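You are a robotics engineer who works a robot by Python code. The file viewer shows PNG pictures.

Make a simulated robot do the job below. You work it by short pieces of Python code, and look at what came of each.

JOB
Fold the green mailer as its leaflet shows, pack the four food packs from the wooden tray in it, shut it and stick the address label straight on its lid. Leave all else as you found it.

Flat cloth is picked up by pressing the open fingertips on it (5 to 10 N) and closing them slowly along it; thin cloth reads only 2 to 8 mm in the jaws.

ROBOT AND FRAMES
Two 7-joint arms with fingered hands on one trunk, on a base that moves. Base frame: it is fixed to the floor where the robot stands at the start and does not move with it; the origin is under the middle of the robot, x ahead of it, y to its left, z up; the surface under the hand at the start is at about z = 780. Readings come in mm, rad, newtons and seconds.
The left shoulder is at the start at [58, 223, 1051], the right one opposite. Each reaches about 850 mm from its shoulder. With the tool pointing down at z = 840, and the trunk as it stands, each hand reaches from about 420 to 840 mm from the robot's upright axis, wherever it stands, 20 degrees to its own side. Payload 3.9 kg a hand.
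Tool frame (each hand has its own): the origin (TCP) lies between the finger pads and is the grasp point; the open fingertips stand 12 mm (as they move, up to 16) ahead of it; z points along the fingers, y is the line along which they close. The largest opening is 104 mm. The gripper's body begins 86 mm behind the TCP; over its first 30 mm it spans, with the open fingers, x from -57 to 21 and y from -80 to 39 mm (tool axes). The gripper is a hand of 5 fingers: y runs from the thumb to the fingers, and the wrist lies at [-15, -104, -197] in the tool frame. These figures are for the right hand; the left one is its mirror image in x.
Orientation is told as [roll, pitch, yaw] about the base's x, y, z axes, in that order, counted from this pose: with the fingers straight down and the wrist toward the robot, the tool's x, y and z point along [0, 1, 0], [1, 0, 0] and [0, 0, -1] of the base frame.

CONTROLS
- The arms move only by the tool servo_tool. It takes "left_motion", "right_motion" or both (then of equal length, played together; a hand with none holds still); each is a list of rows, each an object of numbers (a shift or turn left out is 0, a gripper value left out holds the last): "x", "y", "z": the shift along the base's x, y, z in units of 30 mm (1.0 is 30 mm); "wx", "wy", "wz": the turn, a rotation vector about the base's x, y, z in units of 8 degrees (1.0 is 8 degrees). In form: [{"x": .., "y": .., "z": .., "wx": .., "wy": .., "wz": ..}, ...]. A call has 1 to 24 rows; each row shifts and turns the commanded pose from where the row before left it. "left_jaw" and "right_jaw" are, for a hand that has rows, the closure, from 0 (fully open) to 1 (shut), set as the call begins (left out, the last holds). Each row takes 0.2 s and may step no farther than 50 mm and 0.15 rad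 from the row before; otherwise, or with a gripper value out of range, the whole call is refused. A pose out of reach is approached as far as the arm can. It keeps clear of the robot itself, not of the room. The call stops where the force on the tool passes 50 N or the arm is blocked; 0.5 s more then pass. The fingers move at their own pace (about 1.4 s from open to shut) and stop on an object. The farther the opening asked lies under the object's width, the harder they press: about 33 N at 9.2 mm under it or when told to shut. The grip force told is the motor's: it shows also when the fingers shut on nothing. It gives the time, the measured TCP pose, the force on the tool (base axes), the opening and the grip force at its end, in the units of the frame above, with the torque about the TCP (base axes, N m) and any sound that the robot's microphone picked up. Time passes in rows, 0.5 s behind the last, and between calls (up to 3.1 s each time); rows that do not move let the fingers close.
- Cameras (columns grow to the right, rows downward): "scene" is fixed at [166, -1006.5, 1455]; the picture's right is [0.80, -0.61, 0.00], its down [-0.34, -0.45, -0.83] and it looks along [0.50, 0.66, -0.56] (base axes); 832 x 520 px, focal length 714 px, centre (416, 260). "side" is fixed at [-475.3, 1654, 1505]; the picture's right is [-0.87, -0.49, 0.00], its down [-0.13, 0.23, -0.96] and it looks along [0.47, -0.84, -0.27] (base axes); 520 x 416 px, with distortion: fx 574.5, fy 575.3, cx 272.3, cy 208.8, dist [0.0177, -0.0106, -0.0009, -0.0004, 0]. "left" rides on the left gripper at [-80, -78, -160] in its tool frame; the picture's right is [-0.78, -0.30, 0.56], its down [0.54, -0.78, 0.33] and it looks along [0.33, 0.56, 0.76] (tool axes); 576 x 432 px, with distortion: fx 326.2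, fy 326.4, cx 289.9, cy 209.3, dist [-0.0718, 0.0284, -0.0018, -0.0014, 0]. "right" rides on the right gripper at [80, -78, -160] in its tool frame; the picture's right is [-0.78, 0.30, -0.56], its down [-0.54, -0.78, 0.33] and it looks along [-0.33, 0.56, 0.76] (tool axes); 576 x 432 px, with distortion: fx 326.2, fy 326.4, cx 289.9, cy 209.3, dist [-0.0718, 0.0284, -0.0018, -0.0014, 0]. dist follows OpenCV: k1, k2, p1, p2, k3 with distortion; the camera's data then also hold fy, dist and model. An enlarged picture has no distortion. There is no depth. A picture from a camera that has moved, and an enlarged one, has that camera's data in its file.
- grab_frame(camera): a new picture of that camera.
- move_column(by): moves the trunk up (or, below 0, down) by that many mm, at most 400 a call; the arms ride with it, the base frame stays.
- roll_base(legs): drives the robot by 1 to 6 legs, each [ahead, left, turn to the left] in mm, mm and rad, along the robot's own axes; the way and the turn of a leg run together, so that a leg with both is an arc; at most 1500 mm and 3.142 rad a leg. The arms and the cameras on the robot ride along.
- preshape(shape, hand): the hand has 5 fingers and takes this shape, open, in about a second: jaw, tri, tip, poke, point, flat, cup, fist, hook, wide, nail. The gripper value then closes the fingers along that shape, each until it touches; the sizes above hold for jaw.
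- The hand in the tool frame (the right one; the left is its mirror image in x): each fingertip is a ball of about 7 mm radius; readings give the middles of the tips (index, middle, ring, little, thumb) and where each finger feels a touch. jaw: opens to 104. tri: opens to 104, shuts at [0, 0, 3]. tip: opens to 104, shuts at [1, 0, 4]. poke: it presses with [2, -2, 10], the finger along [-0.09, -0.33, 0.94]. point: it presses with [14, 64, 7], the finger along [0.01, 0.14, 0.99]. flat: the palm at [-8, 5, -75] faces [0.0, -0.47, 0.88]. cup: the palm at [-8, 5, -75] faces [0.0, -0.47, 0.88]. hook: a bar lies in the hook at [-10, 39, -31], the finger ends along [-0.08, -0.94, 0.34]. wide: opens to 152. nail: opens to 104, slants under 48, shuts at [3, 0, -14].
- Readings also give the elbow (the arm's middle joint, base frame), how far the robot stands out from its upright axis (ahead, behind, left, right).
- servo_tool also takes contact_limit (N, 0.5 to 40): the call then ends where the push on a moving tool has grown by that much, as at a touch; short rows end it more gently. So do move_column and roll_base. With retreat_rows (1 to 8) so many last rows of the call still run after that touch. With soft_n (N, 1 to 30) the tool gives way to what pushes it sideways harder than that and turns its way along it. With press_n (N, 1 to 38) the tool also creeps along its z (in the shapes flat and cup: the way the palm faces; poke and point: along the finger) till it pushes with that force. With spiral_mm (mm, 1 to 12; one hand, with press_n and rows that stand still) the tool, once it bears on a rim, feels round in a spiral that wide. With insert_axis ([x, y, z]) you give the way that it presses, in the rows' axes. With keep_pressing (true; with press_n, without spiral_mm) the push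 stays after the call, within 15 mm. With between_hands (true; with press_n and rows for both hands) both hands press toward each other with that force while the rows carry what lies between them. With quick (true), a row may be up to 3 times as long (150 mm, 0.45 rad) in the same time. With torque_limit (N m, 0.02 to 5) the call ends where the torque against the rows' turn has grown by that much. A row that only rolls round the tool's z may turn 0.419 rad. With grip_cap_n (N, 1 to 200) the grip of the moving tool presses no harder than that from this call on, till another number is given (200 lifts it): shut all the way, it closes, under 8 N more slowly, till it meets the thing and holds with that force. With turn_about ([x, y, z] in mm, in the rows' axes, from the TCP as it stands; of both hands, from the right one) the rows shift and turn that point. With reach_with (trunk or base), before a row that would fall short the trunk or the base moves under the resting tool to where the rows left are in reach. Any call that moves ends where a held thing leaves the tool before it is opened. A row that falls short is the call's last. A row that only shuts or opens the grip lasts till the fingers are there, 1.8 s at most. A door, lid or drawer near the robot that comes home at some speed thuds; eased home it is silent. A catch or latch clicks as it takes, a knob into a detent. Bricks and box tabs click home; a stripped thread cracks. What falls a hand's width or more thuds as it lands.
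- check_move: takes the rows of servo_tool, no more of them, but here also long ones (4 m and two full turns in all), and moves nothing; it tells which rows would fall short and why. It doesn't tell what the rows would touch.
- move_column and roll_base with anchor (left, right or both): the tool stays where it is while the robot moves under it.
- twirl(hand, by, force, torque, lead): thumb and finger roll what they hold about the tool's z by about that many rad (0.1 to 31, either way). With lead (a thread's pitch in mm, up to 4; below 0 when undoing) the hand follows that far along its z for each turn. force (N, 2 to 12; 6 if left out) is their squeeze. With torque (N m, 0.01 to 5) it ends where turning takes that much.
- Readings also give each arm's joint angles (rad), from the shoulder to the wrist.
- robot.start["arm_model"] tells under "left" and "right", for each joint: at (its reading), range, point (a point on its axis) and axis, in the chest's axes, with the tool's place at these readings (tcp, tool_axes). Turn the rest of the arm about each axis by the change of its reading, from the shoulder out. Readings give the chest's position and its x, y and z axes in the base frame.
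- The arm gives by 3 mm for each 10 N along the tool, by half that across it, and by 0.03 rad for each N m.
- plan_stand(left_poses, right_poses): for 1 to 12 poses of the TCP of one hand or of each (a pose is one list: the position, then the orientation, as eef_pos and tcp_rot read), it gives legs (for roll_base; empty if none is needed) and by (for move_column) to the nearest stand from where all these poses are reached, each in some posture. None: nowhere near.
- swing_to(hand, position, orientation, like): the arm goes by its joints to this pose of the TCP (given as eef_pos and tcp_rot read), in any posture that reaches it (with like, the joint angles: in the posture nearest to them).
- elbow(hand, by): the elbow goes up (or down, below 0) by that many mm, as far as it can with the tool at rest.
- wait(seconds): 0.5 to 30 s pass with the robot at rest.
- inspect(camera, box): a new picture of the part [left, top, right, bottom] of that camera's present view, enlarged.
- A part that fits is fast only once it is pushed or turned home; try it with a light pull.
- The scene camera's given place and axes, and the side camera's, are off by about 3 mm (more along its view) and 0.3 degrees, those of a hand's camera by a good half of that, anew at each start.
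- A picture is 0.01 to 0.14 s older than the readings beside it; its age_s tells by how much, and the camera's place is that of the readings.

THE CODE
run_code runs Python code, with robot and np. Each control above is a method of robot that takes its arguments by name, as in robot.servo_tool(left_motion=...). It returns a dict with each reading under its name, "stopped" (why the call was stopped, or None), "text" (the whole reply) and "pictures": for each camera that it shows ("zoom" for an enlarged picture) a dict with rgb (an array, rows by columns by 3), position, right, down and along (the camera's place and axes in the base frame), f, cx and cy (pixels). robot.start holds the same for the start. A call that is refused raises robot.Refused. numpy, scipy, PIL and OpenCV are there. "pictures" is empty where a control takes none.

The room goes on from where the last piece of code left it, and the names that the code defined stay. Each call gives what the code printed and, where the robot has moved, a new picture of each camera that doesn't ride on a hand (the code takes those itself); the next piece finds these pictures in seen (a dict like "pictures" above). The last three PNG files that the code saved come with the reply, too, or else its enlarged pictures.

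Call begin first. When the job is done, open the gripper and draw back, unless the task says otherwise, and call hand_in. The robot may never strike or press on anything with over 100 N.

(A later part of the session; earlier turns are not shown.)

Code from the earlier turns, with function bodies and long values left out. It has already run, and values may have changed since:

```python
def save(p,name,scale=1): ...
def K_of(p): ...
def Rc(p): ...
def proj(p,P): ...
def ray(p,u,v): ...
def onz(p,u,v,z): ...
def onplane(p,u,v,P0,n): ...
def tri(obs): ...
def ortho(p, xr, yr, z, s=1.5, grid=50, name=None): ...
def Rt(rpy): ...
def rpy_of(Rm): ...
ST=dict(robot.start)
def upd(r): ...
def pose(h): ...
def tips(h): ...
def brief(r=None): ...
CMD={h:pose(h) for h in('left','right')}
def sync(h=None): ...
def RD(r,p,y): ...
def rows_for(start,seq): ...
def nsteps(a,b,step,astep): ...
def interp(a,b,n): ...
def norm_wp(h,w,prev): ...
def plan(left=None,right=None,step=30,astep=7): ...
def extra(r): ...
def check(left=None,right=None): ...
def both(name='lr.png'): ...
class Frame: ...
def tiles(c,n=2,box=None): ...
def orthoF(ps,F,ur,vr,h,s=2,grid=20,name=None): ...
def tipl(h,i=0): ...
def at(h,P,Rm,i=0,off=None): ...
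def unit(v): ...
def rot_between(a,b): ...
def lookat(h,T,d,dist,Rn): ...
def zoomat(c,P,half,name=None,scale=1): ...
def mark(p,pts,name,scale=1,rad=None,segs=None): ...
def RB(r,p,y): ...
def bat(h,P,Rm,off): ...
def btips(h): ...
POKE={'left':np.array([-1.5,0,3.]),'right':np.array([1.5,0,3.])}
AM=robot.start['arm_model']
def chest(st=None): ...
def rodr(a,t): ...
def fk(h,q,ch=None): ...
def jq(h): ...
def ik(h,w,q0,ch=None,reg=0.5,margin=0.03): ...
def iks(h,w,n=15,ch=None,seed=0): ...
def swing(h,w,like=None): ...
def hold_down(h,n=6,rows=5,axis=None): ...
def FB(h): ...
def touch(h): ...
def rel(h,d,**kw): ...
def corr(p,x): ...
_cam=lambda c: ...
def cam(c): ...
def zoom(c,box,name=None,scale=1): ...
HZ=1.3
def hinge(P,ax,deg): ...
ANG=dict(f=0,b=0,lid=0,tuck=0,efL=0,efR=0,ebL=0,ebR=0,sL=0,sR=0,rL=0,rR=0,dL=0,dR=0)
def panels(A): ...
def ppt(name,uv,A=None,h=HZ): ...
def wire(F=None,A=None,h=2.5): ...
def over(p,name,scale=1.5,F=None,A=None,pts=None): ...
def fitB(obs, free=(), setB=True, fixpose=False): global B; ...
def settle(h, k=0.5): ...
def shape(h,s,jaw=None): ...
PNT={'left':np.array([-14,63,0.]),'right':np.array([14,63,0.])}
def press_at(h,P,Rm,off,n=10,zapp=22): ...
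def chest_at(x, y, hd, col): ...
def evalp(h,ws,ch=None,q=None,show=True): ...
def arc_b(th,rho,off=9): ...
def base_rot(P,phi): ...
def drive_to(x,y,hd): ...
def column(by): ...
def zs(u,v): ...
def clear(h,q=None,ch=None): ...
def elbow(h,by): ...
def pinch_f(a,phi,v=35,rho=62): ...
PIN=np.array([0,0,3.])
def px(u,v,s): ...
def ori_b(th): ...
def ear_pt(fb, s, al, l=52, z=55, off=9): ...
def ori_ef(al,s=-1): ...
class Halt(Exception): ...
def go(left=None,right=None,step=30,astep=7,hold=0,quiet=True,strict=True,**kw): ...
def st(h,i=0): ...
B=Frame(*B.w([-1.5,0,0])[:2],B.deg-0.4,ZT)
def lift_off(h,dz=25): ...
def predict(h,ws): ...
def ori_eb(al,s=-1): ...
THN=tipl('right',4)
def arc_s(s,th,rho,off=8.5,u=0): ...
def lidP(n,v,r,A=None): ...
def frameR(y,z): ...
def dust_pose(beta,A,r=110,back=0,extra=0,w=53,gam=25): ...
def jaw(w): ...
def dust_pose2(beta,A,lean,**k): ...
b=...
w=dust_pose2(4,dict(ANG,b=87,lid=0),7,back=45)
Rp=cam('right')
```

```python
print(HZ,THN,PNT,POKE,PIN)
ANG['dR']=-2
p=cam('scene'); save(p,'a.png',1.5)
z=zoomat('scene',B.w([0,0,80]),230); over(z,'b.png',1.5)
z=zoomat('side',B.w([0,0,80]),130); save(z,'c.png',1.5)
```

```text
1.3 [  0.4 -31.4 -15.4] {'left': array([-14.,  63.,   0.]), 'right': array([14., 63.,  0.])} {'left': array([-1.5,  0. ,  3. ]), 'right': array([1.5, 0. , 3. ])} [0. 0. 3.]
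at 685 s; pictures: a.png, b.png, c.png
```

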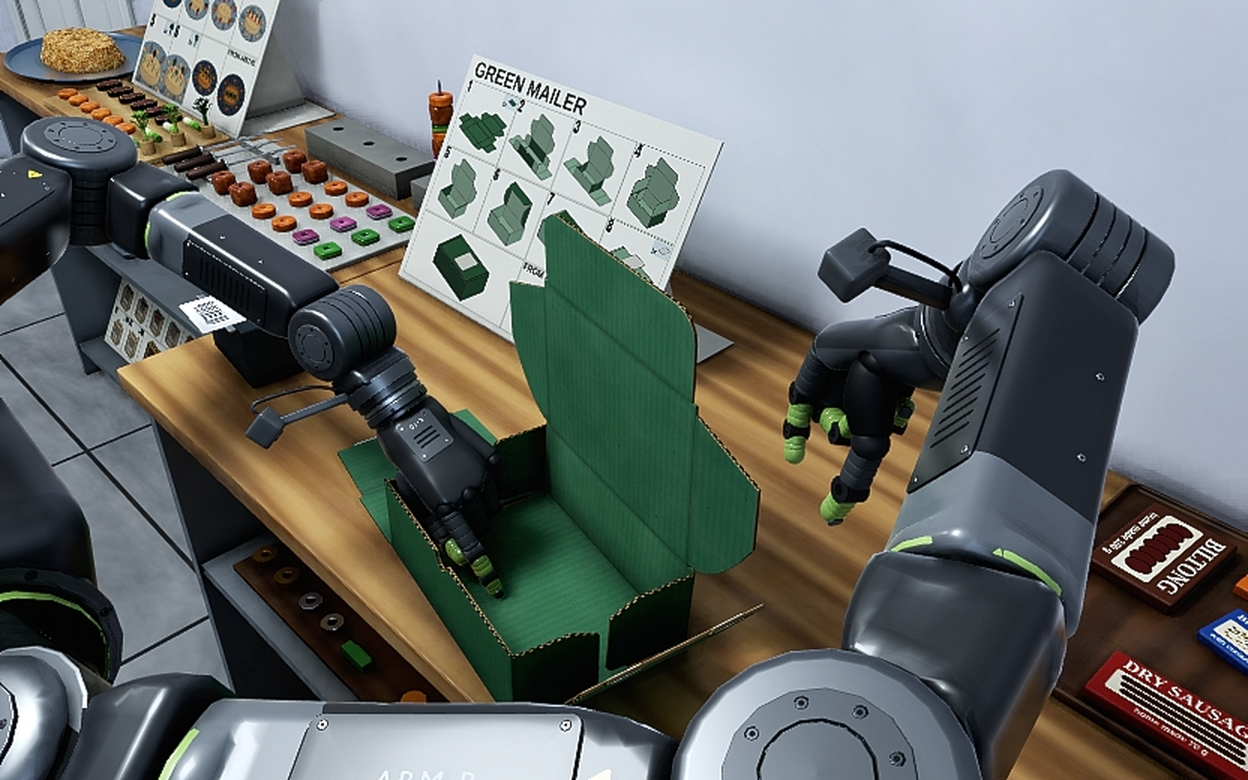

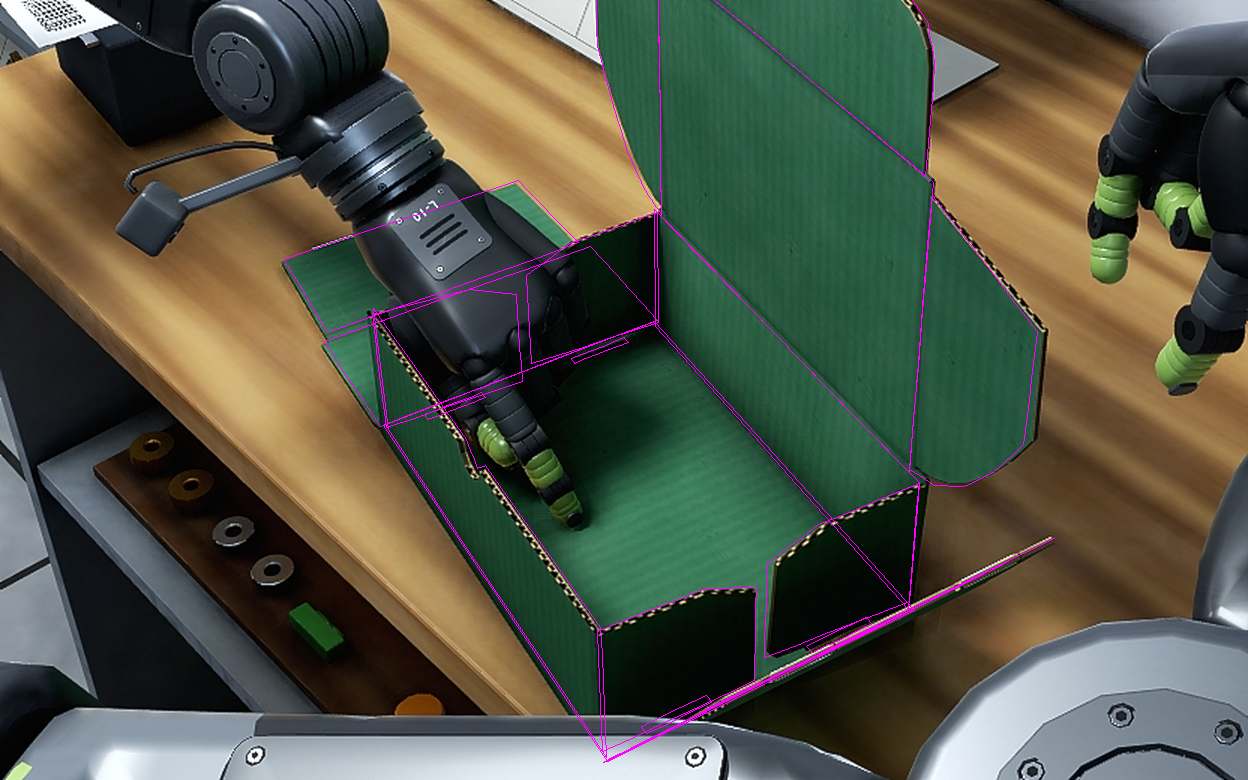

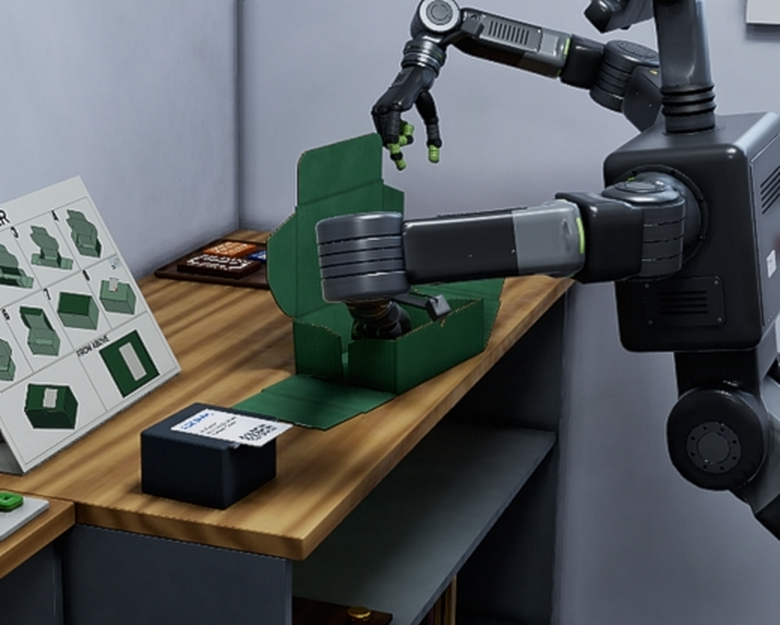

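```python
print(btips('right'))
p0,R0_=CMD['right']
go(right=(p0+B.R@np.array([-10,-80,15]),R0_))
go(right=(CMD['right'][0]+B.R@np.array([-70,-40,0]),R0_))
shape('right','jaw',jaw(56))
def fin(w): return np.array([-3.,w/2+7.3,5.])   # mid of index/middle tips (right hand)
def finh(h,w): return np.array([-3. if h=='right' else 3.,w/2+7.3,5.])
U0=-12
ws=[bat('right',[U0,-300,130],RB(0,-45,88),fin(56))]+[bat('right',arc_s(-1,th,146,u=U0),RB(0,-45,88),fin(56)) for th in (45,60,75,90)]
def roll_pt(s,psi,d,off=8.5,u=0,th=90):
    # fingertip centre on the outer face of the inner flap
    A=dict(ANG); n='L' if s>0 else 'R'; A['s'+n]=th; A['r'+n]=psi
    T=panels(A)['r'+n][0]; return (T@np.array([u,s*(209.3+d),HZ-off,1]))[:3]
for psi,d in((0,60),(45,56),(90,52),(135,48),(180,42)): print(psi,roll_pt(-1,psi,d,u=U0))
ws+=[bat('right',roll_pt(-1,psi,d,u=U0),RB(0,pt,88),fin(w)) for psi,d,pt,w in((45,56,-45,70),(90,52,-36,66),(135,48,-12,40),(180,42,0,9))]
predict('right',[CMD['right']]+ws)
print(check(right=ws))
```

```text
[[ 105.  -195.8  238.6]
 [ 116.6 -234.9  286.8]
 [ 132.1 -244.3  289.8]
 [ 143.8 -248.   291.9]
 [  84.6 -257.4  242.5]]
right jaw 56.4 [[5.7, 34.9, 3.2], [-11.7, 34.8, 4.2], [-26.8, 35.8, 0.9], [-42.4, 37.7, -11.4], [0.2, -36.4, 2.8]]
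0 [ -12.  -132.   147.1]
45 [-12.  -87.5 132.2]
90 [-12.  -67.   93.8]
135 [-12.  -77.7  55.3]
180 [ -12.  -108.7   38.8]
   r err 0.0 marg 0.29 elb [ 255. -944. 1107.] wr [ 524. -882. 1230.] {'label': 687, 'table': 353, 'leaflet': 715, 'wall': 128}
   r err 16.9 marg 0.03 elb [ 140. -965. 1006.] wr [ 440. -959.  965.] {'label': 687, 'table': 123, 'leaflet': 715, 'wall': 90}
   r err 36.8 marg 0.03 elb [ 143. -966. 1017.] wr [ 430. -893.  950.] {'label': 687, 'table': 109, 'leaflet': 683, 'wall': 118}
   r err 34.6 marg 0.03 elb [ 152. -967. 1022.] wr [ 433. -866.  971.] {'label': 687, 'table': 130, 'leaflet': 663, 'wall': 117}
   r err 39.0 marg 0.03 elb [ 163. -967. 1032.] wr [ 432. -834.  989.] {'label': 687, 'table': 148, 'leaflet': 641, 'wall': 116}
   r err 49.3 marg 0.03 elb [ 176. -967. 1045.] wr [ 426. -800. 1002.] {'label': 687, 'table': 161, 'leaflet': 619, 'wall': 114}
   r err 0.0 marg 0.03 elb [ 245. -946.  998.] wr [ 475. -754.  951.] {'label': 687, 'table': 109, 'leaflet': 543, 'wall': 127}
   r err 0.0 marg 0.33 elb [ 267. -936.  995.] wr [ 478. -723.  952.] {'label': 687, 'table': 110, 'leaflet': 516, 'wall': 134}
   r err 0.0 marg 0.42 elb [ 311. -917. 1015.] wr [ 485. -669. 1005.] {'label': 657, 'table': 164, 'leaflet': 485, 'wall': 148}
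   r err 0.0 marg 0.43 elb [ 331. -904. 1024.] wr [ 489. -645. 1021.] {'label': 637, 'table': 179, 'leaflet': 471, 'wall': 158}
right hand would fall short: row 1, 2, 3, 4, 5, 6, 7, 8 (row 1: joint 3, 5 at its end (1 is at the shoulder); short by 12.0 mm and 0.07 rad; another posture of the arm reaches the last pose; with reach_with the robot looks for a place from which the rows are in reach)
right fingertips at the last pose, as now bent (base frame): [[485.0, -504.0, 820.0], [502.0, -506.0, 819.0], [518.0, -507.0, 823.0], [533.0, -507.0, 835.0], [483.0, -576.0, 820.0]]
at 691 s; pictures: scene, side
```

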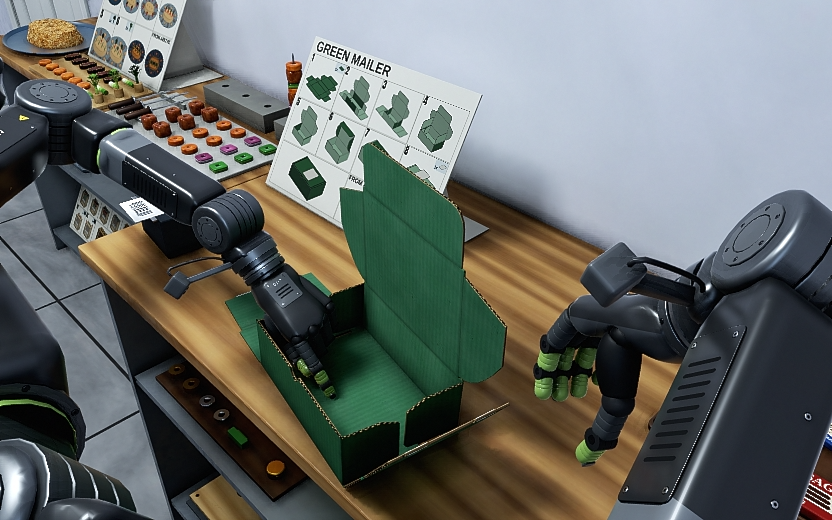

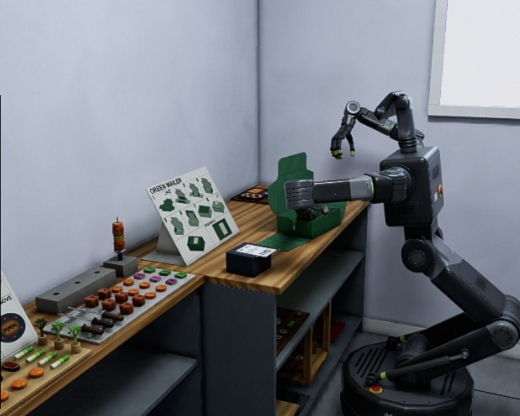

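```python
print(jq('right').round(2), np.array(AM['right']['range']).round(2).tolist())
for yaw in (88,78,70):
  for pt in (-35,-28,-20):
    print('yaw',yaw,'pitch',pt)
    ws=[bat('right',[U0,-280,130],RB(0,pt,yaw),fin(56))]+[bat('right',arc_s(-1,th,146,u=U0),RB(0,pt,yaw),fin(56)) for th in (45,70,90)]+[bat('right',roll_pt(-1,45,56,u=U0),RB(0,pt,yaw),fin(66))]
    predict('right',ws)
```

```text
[ 2.2  1.3 -1.7  1.5  2.3 -1.7 -0.6] [[-1.15, 2.97], [-0.4, 2.57], [-2.57, 2.57], [0.03, 2.51], [-2.86, 2.86], [-2.01, 2.01], [-3.0, 3.0]]
yaw 88 pitch -35
   r err 0.0 marg 0.04 elb [ 164. -968. 1048.] wr [ 460. -930.  995.] {'label': 687, 'table': 153, 'leaflet': 714, 'wall': 115}
   r err 4.7 marg 0.03 elb [ 180. -966. 1049.] wr [ 460. -882.  967.] {'label': 687, 'table': 125, 'leaflet': 665, 'wall': 114}
   r err 0.0 marg 0.03 elb [ 202. -963. 1059.] wr [ 469. -831. 1001.] {'label': 687, 'table': 159, 'leaflet': 626, 'wall': 115}
   r err 0.0 marg 0.03 elb [ 231. -956. 1068.] wr [ 473. -782. 1012.] {'label': 687, 'table': 171, 'leaflet': 586, 'wall': 119}
   r err 0.0 marg 0.03 elb [ 262. -945. 1064.] wr [ 476. -742.  994.] {'label': 687, 'table': 153, 'leaflet': 545, 'wall': 126}
yaw 88 pitch -28
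   r err 0.0 marg 0.2 elb [ 164. -968. 1049.] wr [ 461. -917. 1022.] {'label': 687, 'table': 181, 'leaflet': 711, 'wall': 115}
   r err 0.0 marg 0.17 elb [ 185. -966. 1053.] wr [ 466. -870.  991.] {'label': 687, 'table': 149, 'leaflet': 659, 'wall': 114}
   r err 0.0 marg 0.22 elb [ 205. -962. 1062.] wr [ 470. -819. 1028.] {'label': 687, 'table': 187, 'leaflet': 624, 'wall': 115}
   r err 0.0 marg 0.24 elb [ 236. -954. 1073.] wr [ 474. -770. 1040.] {'label': 687, 'table': 198, 'leaflet': 584, 'wall': 120}
   r err 0.0 marg 0.24 elb [ 268. -942. 1079.] wr [ 478. -730. 1022.] {'label': 687, 'table': 181, 'leaflet': 544, 'wall': 128}
yaw 88 pitch -20
   r err 0.0 marg 0.36 elb [ 168. -968. 1051.] wr [ 464. -900. 1052.] {'label': 687, 'table': 210, 'leaflet': 703, 'wall': 114}
   r err 0.0 marg 0.37 elb [ 189. -965. 1056.] wr [ 468. -853. 1020.] {'label': 687, 'table': 179, 'leaflet': 651, 'wall': 114}
   r err 0.0 marg 0.4 elb [ 214. -960. 1067.] wr [ 472. -802. 1057.] {'label': 687, 'table': 216, 'leaflet': 617, 'wall': 116}
   r err 0.0 marg 0.44 elb [ 247. -950. 1081.] wr [ 476. -752. 1069.] {'label': 687, 'table': 228, 'leaflet': 578, 'wall': 123}
   r err 0.0 marg 0.41 elb [ 278. -936. 1087.] wr [ 480. -713. 1052.] {'label': 687, 'table': 211, 'leaflet': 539, 'wall': 132}
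yaw 78 pitch -35
   r err 0.0 marg 0.18 elb [ 121. -966. 1019.] wr [ 420. -923.  995.] {'label': 687, 'table': 153, 'leaflet': 715, 'wall': 121}
   r err 0.0 marg 0.12 elb [ 143. -968. 1030.] wr [ 424. -876.  964.] {'label': 687, 'table': 122, 'leaflet': 674, 'wall': 117}
   r err 0.0 marg 0.17 elb [ 165. -968. 1042.] wr [ 429. -825. 1001.] {'label': 687, 'table': 159, 'leaflet': 638, 'wall': 115}
   r err 0.0 marg 0.15 elb [ 200. -963. 1063.] wr [ 433. -776. 1012.] {'label': 687, 'table': 171, 'leaflet': 599, 'wall': 115}
   r err 0.0 marg 0.03 elb [ 240. -952. 1074.] wr [ 436. -735.  994.] {'label': 687, 'table': 153, 'leaflet': 559, 'wall': 121}
yaw 78 pitch -28
   r err 0.0 marg 0.31 elb [ 126. -967. 1027.] wr [ 424. -912. 1022.] {'label': 687, 'table': 181, 'leaflet': 715, 'wall': 120}
   r err 0.0 marg 0.3 elb [ 147. -968. 1037.] wr [ 428. -865.  991.] {'label': 687, 'table': 149, 'leaflet': 669, 'wall': 116}
   r err 0.0 marg 0.37 elb [ 172. -967. 1049.] wr [ 432. -813. 1028.] {'label': 687, 'table': 187, 'leaflet': 636, 'wall': 114}
   r err 0.0 marg 0.32 elb [ 208. -961. 1067.] wr [ 437. -764. 1040.] {'label': 687, 'table': 198, 'leaflet': 597, 'wall': 116}
   r err 0.0 marg 0.28 elb [ 246. -950. 1081.] wr [ 439. -724. 1022.] {'label': 687, 'table': 181, 'leaflet': 558, 'wall': 123}
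yaw 78 pitch -20
   r err 0.0 marg 0.46 elb [ 135. -968. 1036.] wr [ 429. -895. 1052.] {'label': 687, 'table': 210, 'leaflet': 712, 'wall': 118}
   r err 0.0 marg 0.46 elb [ 156. -968. 1044.] wr [ 433. -848. 1020.] {'label': 687, 'table': 179, 'leaflet': 661, 'wall': 115}
   r err 0.0 marg 0.37 elb [ 186. -965. 1058.] wr [ 438. -796. 1057.] {'label': 687, 'table': 216, 'leaflet': 629, 'wall': 114}
   r err 0.0 marg 0.31 elb [ 223. -957. 1076.] wr [ 442. -747. 1069.] {'label': 687, 'table': 228, 'leaflet': 591, 'wall': 118}
   r err 0.0 marg 0.28 elb [ 259. -944. 1088.] wr [ 444. -707. 1052.] {'label': 687, 'table': 211, 'leaflet': 553, 'wall': 126}
yaw 70 pitch -35
   r err 0.0 marg 0.32 elb [  90. -957.  985.] wr [ 390. -913.  995.] {'label': 687, 'table': 937, 'leaflet': 715, 'wall': 134}
   r err 0.0 marg 0.15 elb [ 107. -961.  993.] wr [ 394. -866.  964.] {'label': 687, 'table': 937, 'leaflet': 679, 'wall': 128}
   r err 0.0 marg 0.2 elb [ 136. -966. 1017.] wr [ 398. -815. 1001.] {'label': 687, 'table': 159, 'leaflet': 644, 'wall': 119}
   r err 0.0 marg 0.18 elb [ 178. -966. 1049.] wr [ 402. -766. 1012.] {'label': 687, 'table': 171, 'leaflet': 606, 'wall': 114}
   r err 0.0 marg 0.18 elb [ 225. -957. 1072.] wr [ 405. -725.  994.] {'label': 687, 'table': 153, 'leaflet': 567, 'wall': 118}
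yaw 70 pitch -28
   r err 0.0 marg 0.45 elb [  98. -962. 1006.] wr [ 395. -902. 1022.] {'label': 687, 'table': 937, 'leaflet': 715, 'wall': 128}
   r err 0.0 marg 0.34 elb [ 118. -966. 1018.] wr [ 399. -855.  991.] {'label': 687, 'table': 937, 'leaflet': 674, 'wall': 122}
   r err 0.0 marg 0.28 elb [ 148. -968. 1035.] wr [ 403. -804. 1028.] {'label': 687, 'table': 187, 'leaflet': 642, 'wall': 116}
   r err 0.0 marg 0.21 elb [ 190. -965. 1059.] wr [ 408. -755. 1040.] {'label': 687, 'table': 198, 'leaflet': 605, 'wall': 114}
   r err 0.0 marg 0.17 elb [ 233. -954. 1081.] wr [ 410. -715. 1022.] {'label': 687, 'table': 181, 'leaflet': 566, 'wall': 120}
yaw 70 pitch -20
   r err 0.0 marg 0.46 elb [ 111. -966. 1022.] wr [ 402. -886. 1052.] {'label': 687, 'table': 937, 'leaflet': 715, 'wall': 123}
   r err 0.0 marg 0.36 elb [ 132. -968. 1033.] wr [ 406. -839. 1020.] {'label': 687, 'table': 179, 'leaflet': 666, 'wall': 118}
   r err 0.0 marg 0.27 elb [ 167. -968. 1049.] wr [ 411. -788. 1057.] {'label': 687, 'table': 216, 'leaflet': 635, 'wall': 114}
   r err 0.0 marg 0.21 elb [ 209. -961. 1070.] wr [ 415. -739. 1069.] {'label': 687, 'table': 228, 'leaflet': 599, 'wall': 116}
   r err 0.0 marg 0.18 elb [ 249. -949. 1085.] wr [ 417. -699. 1052.] {'label': 687, 'table': 211, 'leaflet': 561, 'wall': 124}
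at 691 s; pictures: none, as the robot has not moved
```

```python
RJ=RB(0,-28,88)
go(right=[bat('right',[U0,-290,170],RJ,fin(56)),bat('right',[U0,-270,112],RJ,fin(56)),bat('right',arc_s(-1,44,146,u=U0),RJ,fin(56))])
st('right',1); st('left')
for th in (54,66,78,88):
    go(right=bat('right',arc_s(-1,th,146,u=U0),RJ,fin(56)),step=10,hold=2,contact_limit=7); print(th,end=' '); st('right',1)
    if ST['stopped']: break
st('left')
ANG['sR']=88
z=zoomat('scene',B.w([0,-60,80]),170); over(z,'b.png',1.5); both()
```

```text
r tip [  -4.2 -235.    95.8] F [ 0.5 -0.1 -0.3]  
l tip [-27.8  13.   10.4] F [-0.3  1.7 16.5] [[-18.7, 68.0, 5.4], -, -, -, -] 
54 r tip [  -3.5 -217.8  114.6] F [-0.2 -0.2  0.1]  
66 r tip [  -2.1 -192.1  132. ] F [-0.2  0.1  0.2]  
78 r tip [  -1.7 -163.8  142.3] F [ 0.2 -0.1 -0.1]  
88 r tip [  -2.6 -137.7  148.5] F [-0.2 -0.4  0. ] [-, [-10.1, 54.1, -2.8], -, -, -] 
l tip [-27.4  13.2   8.2] F [ 0.3  1.5 16.1] [[-18.4, 67.0, 5.5], -, -, -, -]
at 702 s; pictures: scene, side, b.png, lr.png
```

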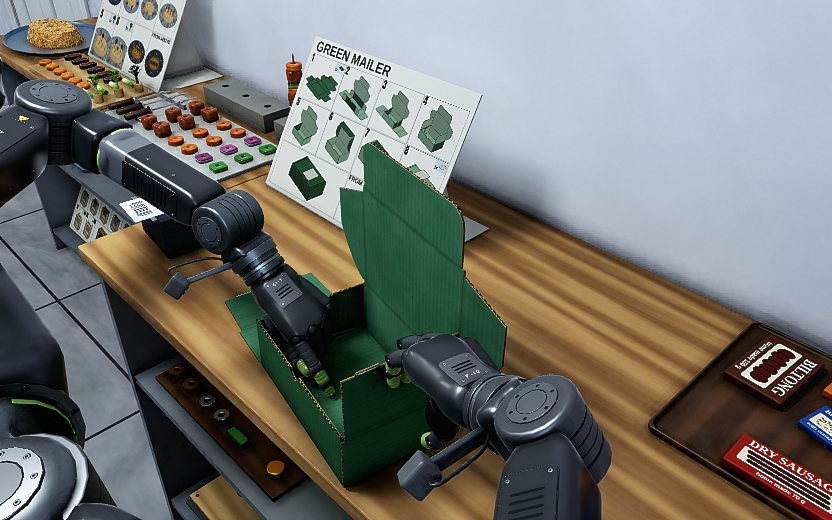

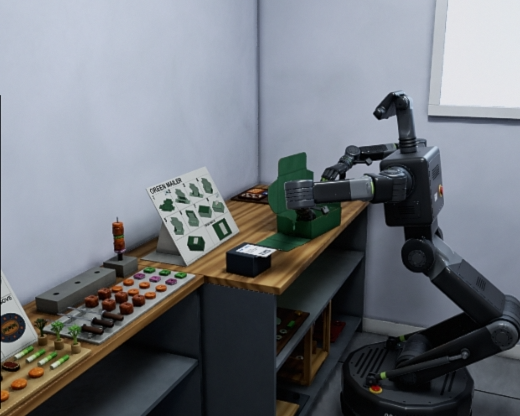

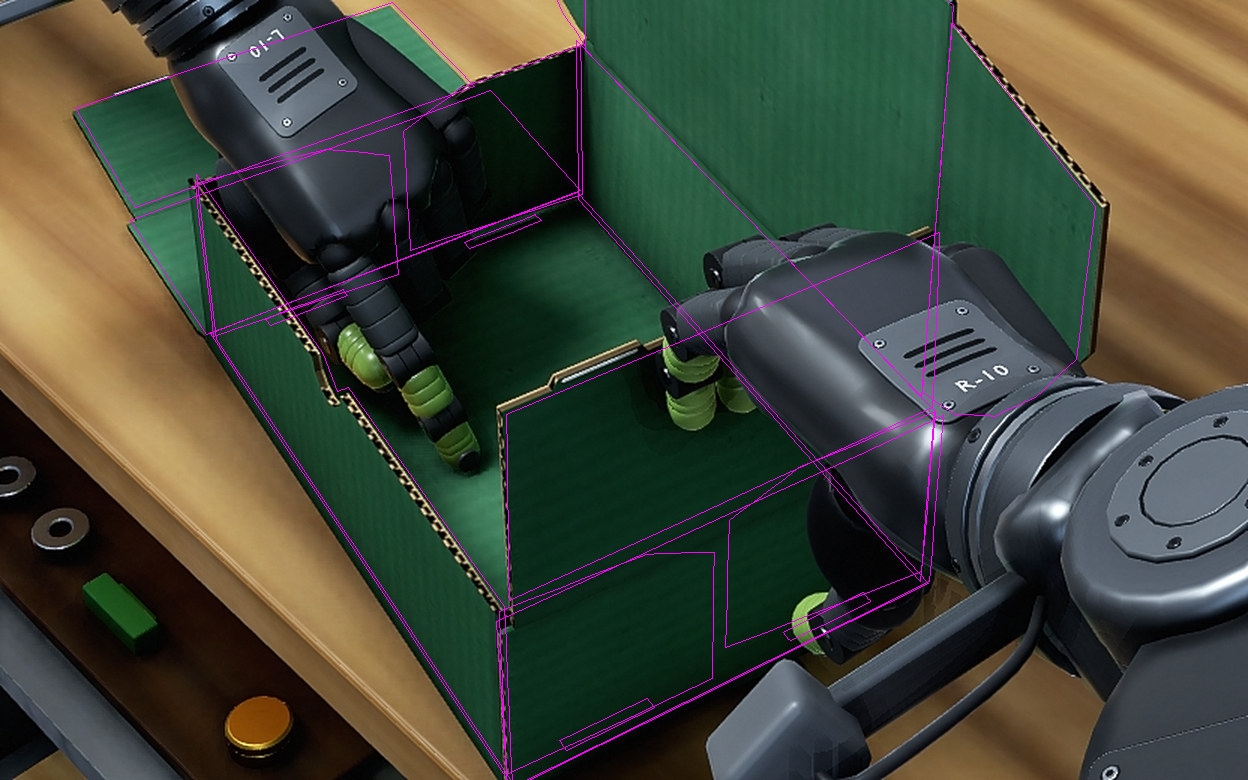

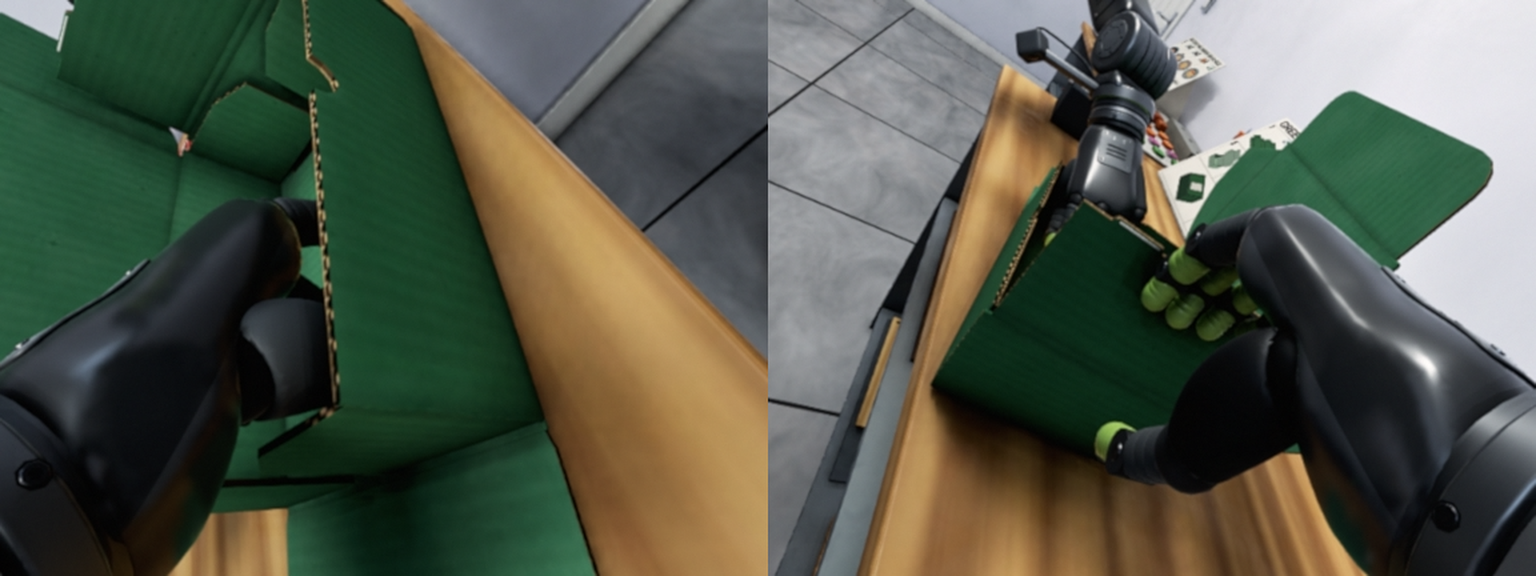

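```python
RJ=RB(0,-30,88)
for psi,d in ((10,60),(30,58),(50,56),(70,54),(88,52)):
    go(right=bat('right',roll_pt(-1,psi,d,u=U0),RJ,fin(72)),step=8,hold=2,contact_limit=9,right_jaw=jaw(72)); print(psi,end=' '); st('right',1)
    if ST['stopped']: break
st('left'); print(btips('right'))
ANG['sR']=90; ANG['rR']=psi
z=zoomat('scene',B.w([0,-60,80]),150); over(z,'b.png',1.5); both()
```

```text
10 r tip [  -4.5 -119.8  149. ] F [ 0.1 -0.6  0.2] [-, [-6.4, 51.2, 6.7], -, -, -] 
30 r tip [ -3.1 -99.9 142.3] F [ 0.7 -1.7  0.5] [[9.7, 44.9, 11.2], -, -, -, -] 
50 r tip [ -4.8 -85.  128.6] F [ 0.3 -2.   1.4] [[10.1, 47.1, 11.0], [-7.2, 42.9, 11.7], -, -, -] 
70 r tip [ -2.1 -71.5 114.3] F [-0.3 -1.1  1.8] [-, [-7.1, 42.9, 12.2], -, -, -] 
88 r tip [ -4.4 -67.3  99.7] F [0.1 0.4 1.9] [-, [-8.4, 44.2, 12.6], -, -, -] 
l tip [-27.3  13.1   8. ] F [ 0.4  0.8 15.6] [[-18.0, 67.7, 4.1], -, -, -, -] 
[[ -20.8  -67.6   98.7]
 [  -4.4  -67.3   99.7]
 [  12.3  -69.7  102.1]
 [  28.4  -75.1  114. ]
 [ -16.4 -141.7   55. ]]
at 709 s; pictures: scene, side, b.png, lr.png
```

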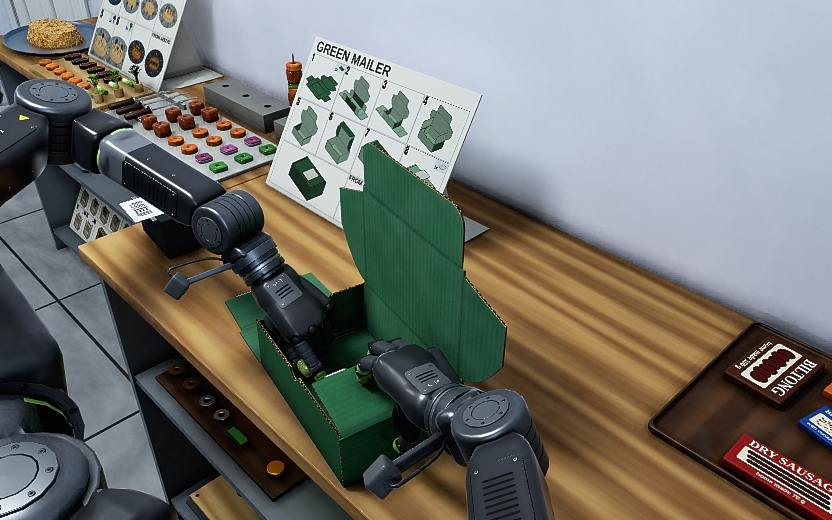

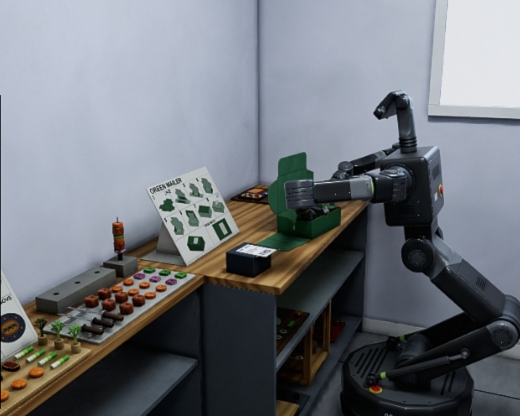

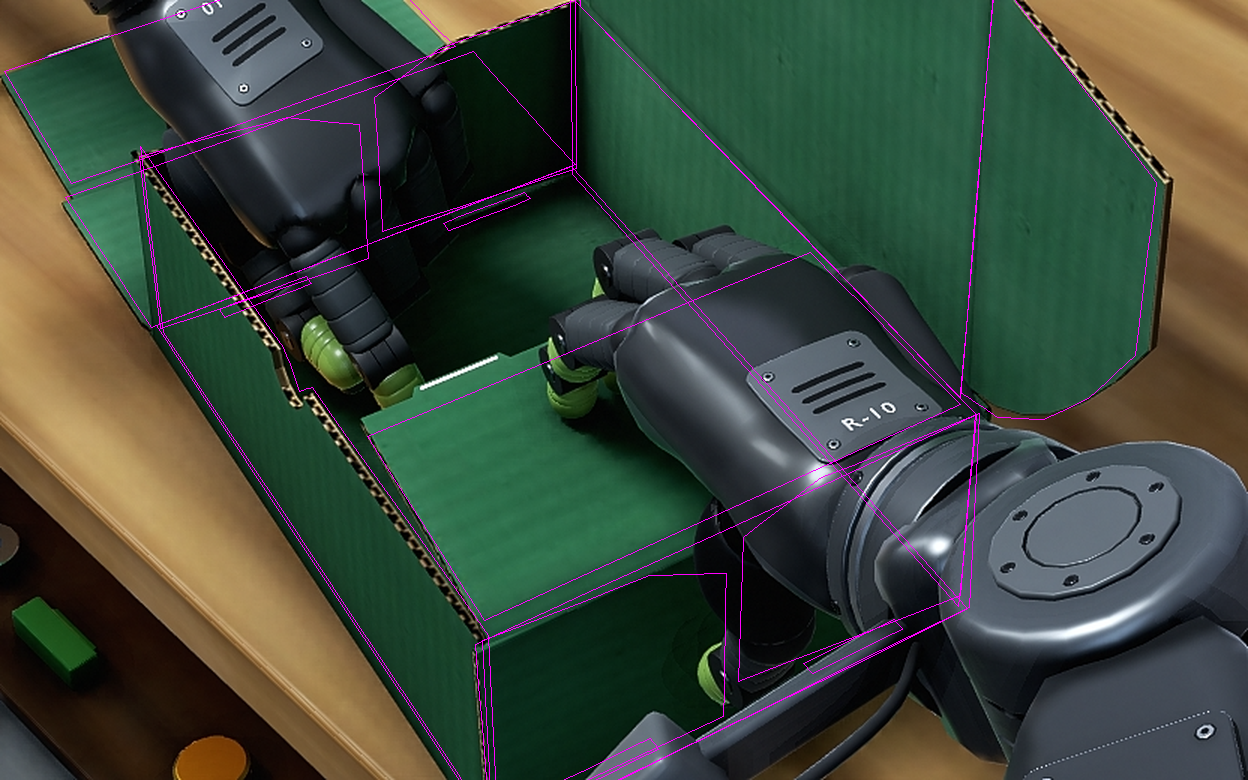

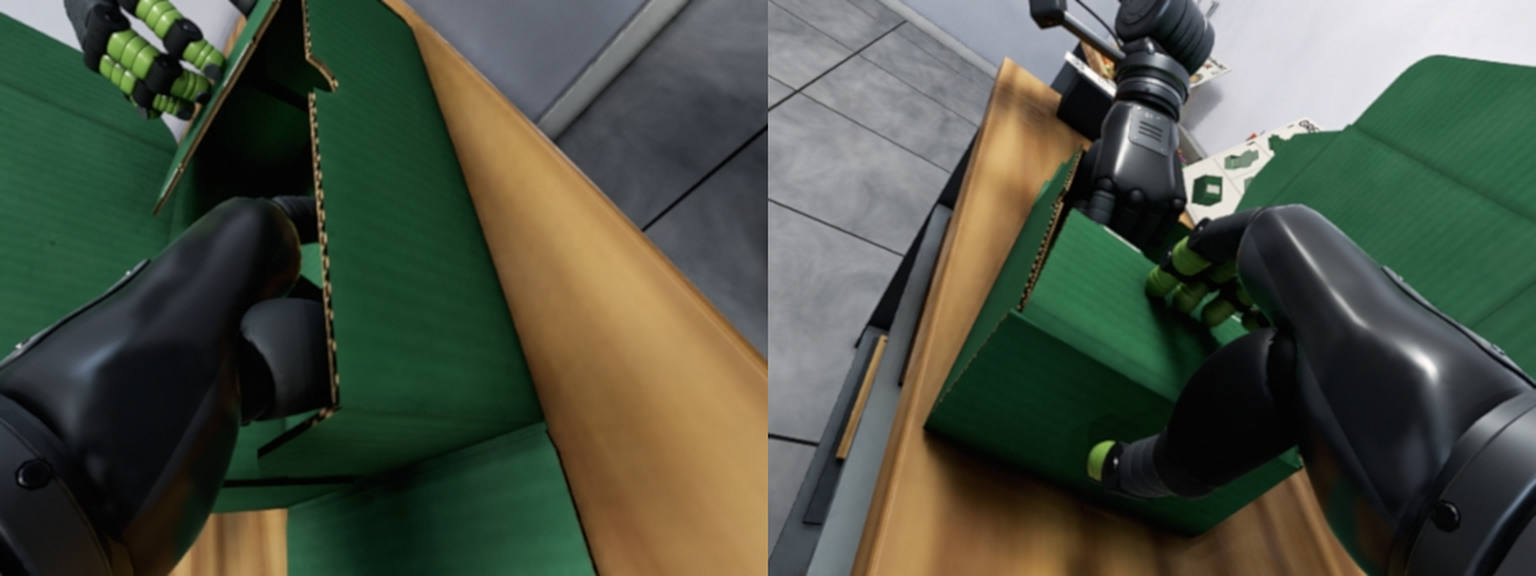

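```python
def pinch_pose(h,s,P,T,yawoff=-2):
    # P: finger centre (u,v,z), T: thumb centre; s=-1 right side
    dv=-s*(P[1]-T[1]); dz=P[2]-T[2]; sep=np.hypot(dv,dz); pt=-np.degrees(np.arctan2(dz,dv)); w=sep-15.3
    Rm=RB(0,pt,-s*(90+yawoff))
    return bat(h,P,Rm,[-3 if h=='right' else 3,w/2+7.3,3.5]),w,pt
plan_=[]
for psi,d,tz in((100,52,50),(112,51,46),(124,50,43),(136,48,41),(148,46,40),(160,44,39)):
    P=roll_pt(-1,psi,d,u=U0,off=9); T=np.array([U0,-134,tz])
    wp,w,pt=pinch_pose('right',-1,P,T); plan_.append((psi,wp,w)); print(psi,P,round(w,1),round(pt,1))
predict('right',[x[1] for x in plan_])
wprev=72
for psi,wp,w in plan_[:4]:
    go(right=wp,step=8,astep=3,contact_limit=10)
    if ST['stopped']: print('stop'); st('right',1); break
    go(right=wp,hold=1,right_jaw=jaw(w),grip_cap_n=14); print(psi,ST['right_width'],ST['right_grip_force'] if 'right_grip_force' in ST else '',btips('right')[4],end=' '); st('right',1)
st('left')
ANG['rR']=psi
z=zoomat('scene',B.w([0,-60,80]),150); over(z,'b.png',1.5); both()
```

```text
100 [-12.  -65.9  84.7] 61.1 -27.0
112 [-12.  -67.6  73.6] 56.6 -22.5
124 [-12.  -71.5  63.3] 50.4 -17.9
136 [-12.  -77.8  54.9] 42.5 -13.9
148 [-12.  -85.4  48.3] 34.0 -9.7
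160 [-12.  -93.8  43.6] 25.2 -6.6
   r err 0.0 marg 0.35 elb [ 292. -929. 1055.] wr [ 480. -704.  978.] {'label': 686, 'table': 137, 'leaflet': 507, 'wall': 138}
   r err 0.0 marg 0.44 elb [ 301. -924. 1065.] wr [ 481. -694.  985.] {'label': 678, 'table': 143, 'leaflet': 500, 'wall': 142}
   r err 0.0 marg 0.44 elb [ 310. -918. 1076.] wr [ 483. -684.  992.] {'label': 669, 'table': 150, 'leaflet': 494, 'wall': 147}
   r err 0.0 marg 0.43 elb [ 318. -912. 1087.] wr [ 484. -675.  997.] {'label': 662, 'table': 156, 'leaflet': 488, 'wall': 151}
   r err 0.0 marg 0.43 elb [ 325. -906. 1098.] wr [ 485. -666. 1004.] {'label': 654, 'table': 163, 'leaflet': 483, 'wall': 157}
   r err 0.0 marg 0.43 elb [ 330. -901. 1106.] wr [ 486. -661. 1008.] {'label': 649, 'table': 167, 'leaflet': 479, 'wall': 161}
100 58.0  [ -15.9 -130.4   54.5] r tip [ -2.3 -66.7  86.9] F [0.1 0.1 1.5] [[6.3, 32.1, 8.6], [-12.0, 36.9, 11.7], -, -, [0.1, -29.5, 5.7]] 
left_still pressing with: 16
left_touch: [[-17.4, 67.6, 5.0], -, -, -, -]
right_touch: [-, [-14.4, 38.0, 12.0], -, -, -]
stopped in row 2 (right hand): the held thing left the tool; the commanded pose is now the measured one
L p=[ 496.4 -342.2  785.4] rpy=[ 13.9  -5.  -87. ] F=[ 0.3 -1.1 14.7] w=95.9 g=0.1 elb=[ 326.   43. 1052.]
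R p=[ 489.3 -522.2  845.2] rpy=[ -0.2 -22.6  83. ] F=[0.3 0.1 2.6] w=63.7 g=0.1 elb=[ 303. -925. 1065.]
t=713.1 stopped=stopped in row 2 (right hand): the held thing left the tool; the commanded pose is now the measured one
Traceback (most recent call last):
  File "code77", line 13, in <module>
    go(right=wp,step=8,astep=3,contact_limit=10)
    ~~^^^^^^^^^^^^^^^^^^^^^^^^^^^^^^^^^^^^^^^^^^
  File "code50", line 21, in go
    if strict: raise Halt('stopped')
               ^^^^^^^^^^^^^^^^^^^^^
Halt: stopped
at 713 s; pictures: scene, side
```

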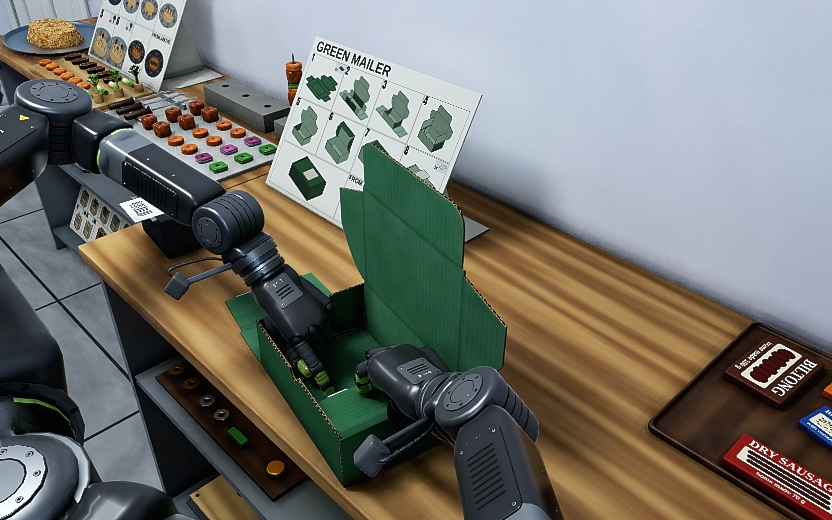

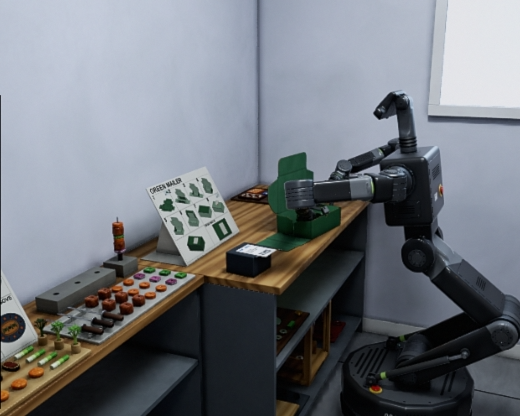

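```python
def go2(h,wp,**kw):
    # go on where the call ends only because a light touch was lost
    import io,contextlib
    for k in range(4):
        with contextlib.redirect_stdout(io.StringIO()):
            r=go(**{h:wp},strict=False,**kw)
        if not(r['stopped'] and 'left the tool' in r['stopped']): break
    if r['stopped']: print('STOP',r['stopped'][:90])
    return r
for psi,wp,w in plan_[1:5]:
    r=go2('right',wp,step=8,astep=3,contact_limit=10)
    if r['stopped']: st('right',1); break
    go2('right',wp,hold=1,right_jaw=jaw(w),grip_cap_n=14); print(psi,ST['right_width'],btips('right')[4],end=' '); st('right',1)
st('left'); print([k for k in ST if 'right' in k])
ANG['rR']=psi
z=zoomat('scene',B.w([0,-60,80]),150); over(z,'b.png',1.5); both()
```

```text
112 51.6 [ -18.6 -131.9   45.6] r tip [ -6.3 -68.7  70.4] F [0.4 0.4 1.5] [[6.4, 28.9, 7.6], [-13.9, 31.3, 10.6], -, -, [0.1, -28.4, 6.5]] 
124 46.6 [ -17.1 -130.7   43.9] r tip [ -3.3 -72.5  61.4] F [-0.1  0.9  1.1] [[5.7, 26.4, 8.8], [-10.8, 27.1, 7.7], -, -, [1.0, -24.0, 4.5]] 
136 38.5 [ -15.7 -130.6   40.6] r tip [ -2.8 -78.2  51.2] F [-0.4  0.7  1.2] [[5.4, 21.8, 6.9], [-11.2, 22.0, 7.1], -, -, [0.1, -19.7, 4.2]] 
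148 32.7 [ -15.6 -132.1   40.9] r tip [ -3.  -89.4  47.4] F [0.4 0.7 0.2] [[6.3, 17.2, 4.7], [-12.0, 16.8, 5.6], -, -, [-0.4, -14.5, 2.3]] 
l tip [-28.   13.6   7.9] F [ 0.1 -0.2 15.7] [[-18.0, 67.1, 4.7], -, -, -, -] 
['right_eef_pos', 'right_tcp_rot', 'right_wrist_force', 'right_ft_torque', 'right_width', 'right_finger_force', 'right_shape', 'right_fingertips', 'right_joint angles', 'right_elbow', 'right_mean force', "right joints allow a turn about the tool's z of", 'right_touch', 'stopped in row 9 (right hand)', 'stopped in row 7 (right hand)', 'right_still pressing with', 'right hand out of reach, approached as far as the arm can', 'stopped in row 8 (right hand)', 'stopped in row 5 (right hand)', 'stopped in row 2 (right hand)']
at 726 s; pictures: scene, side, b.png, lr.png
```

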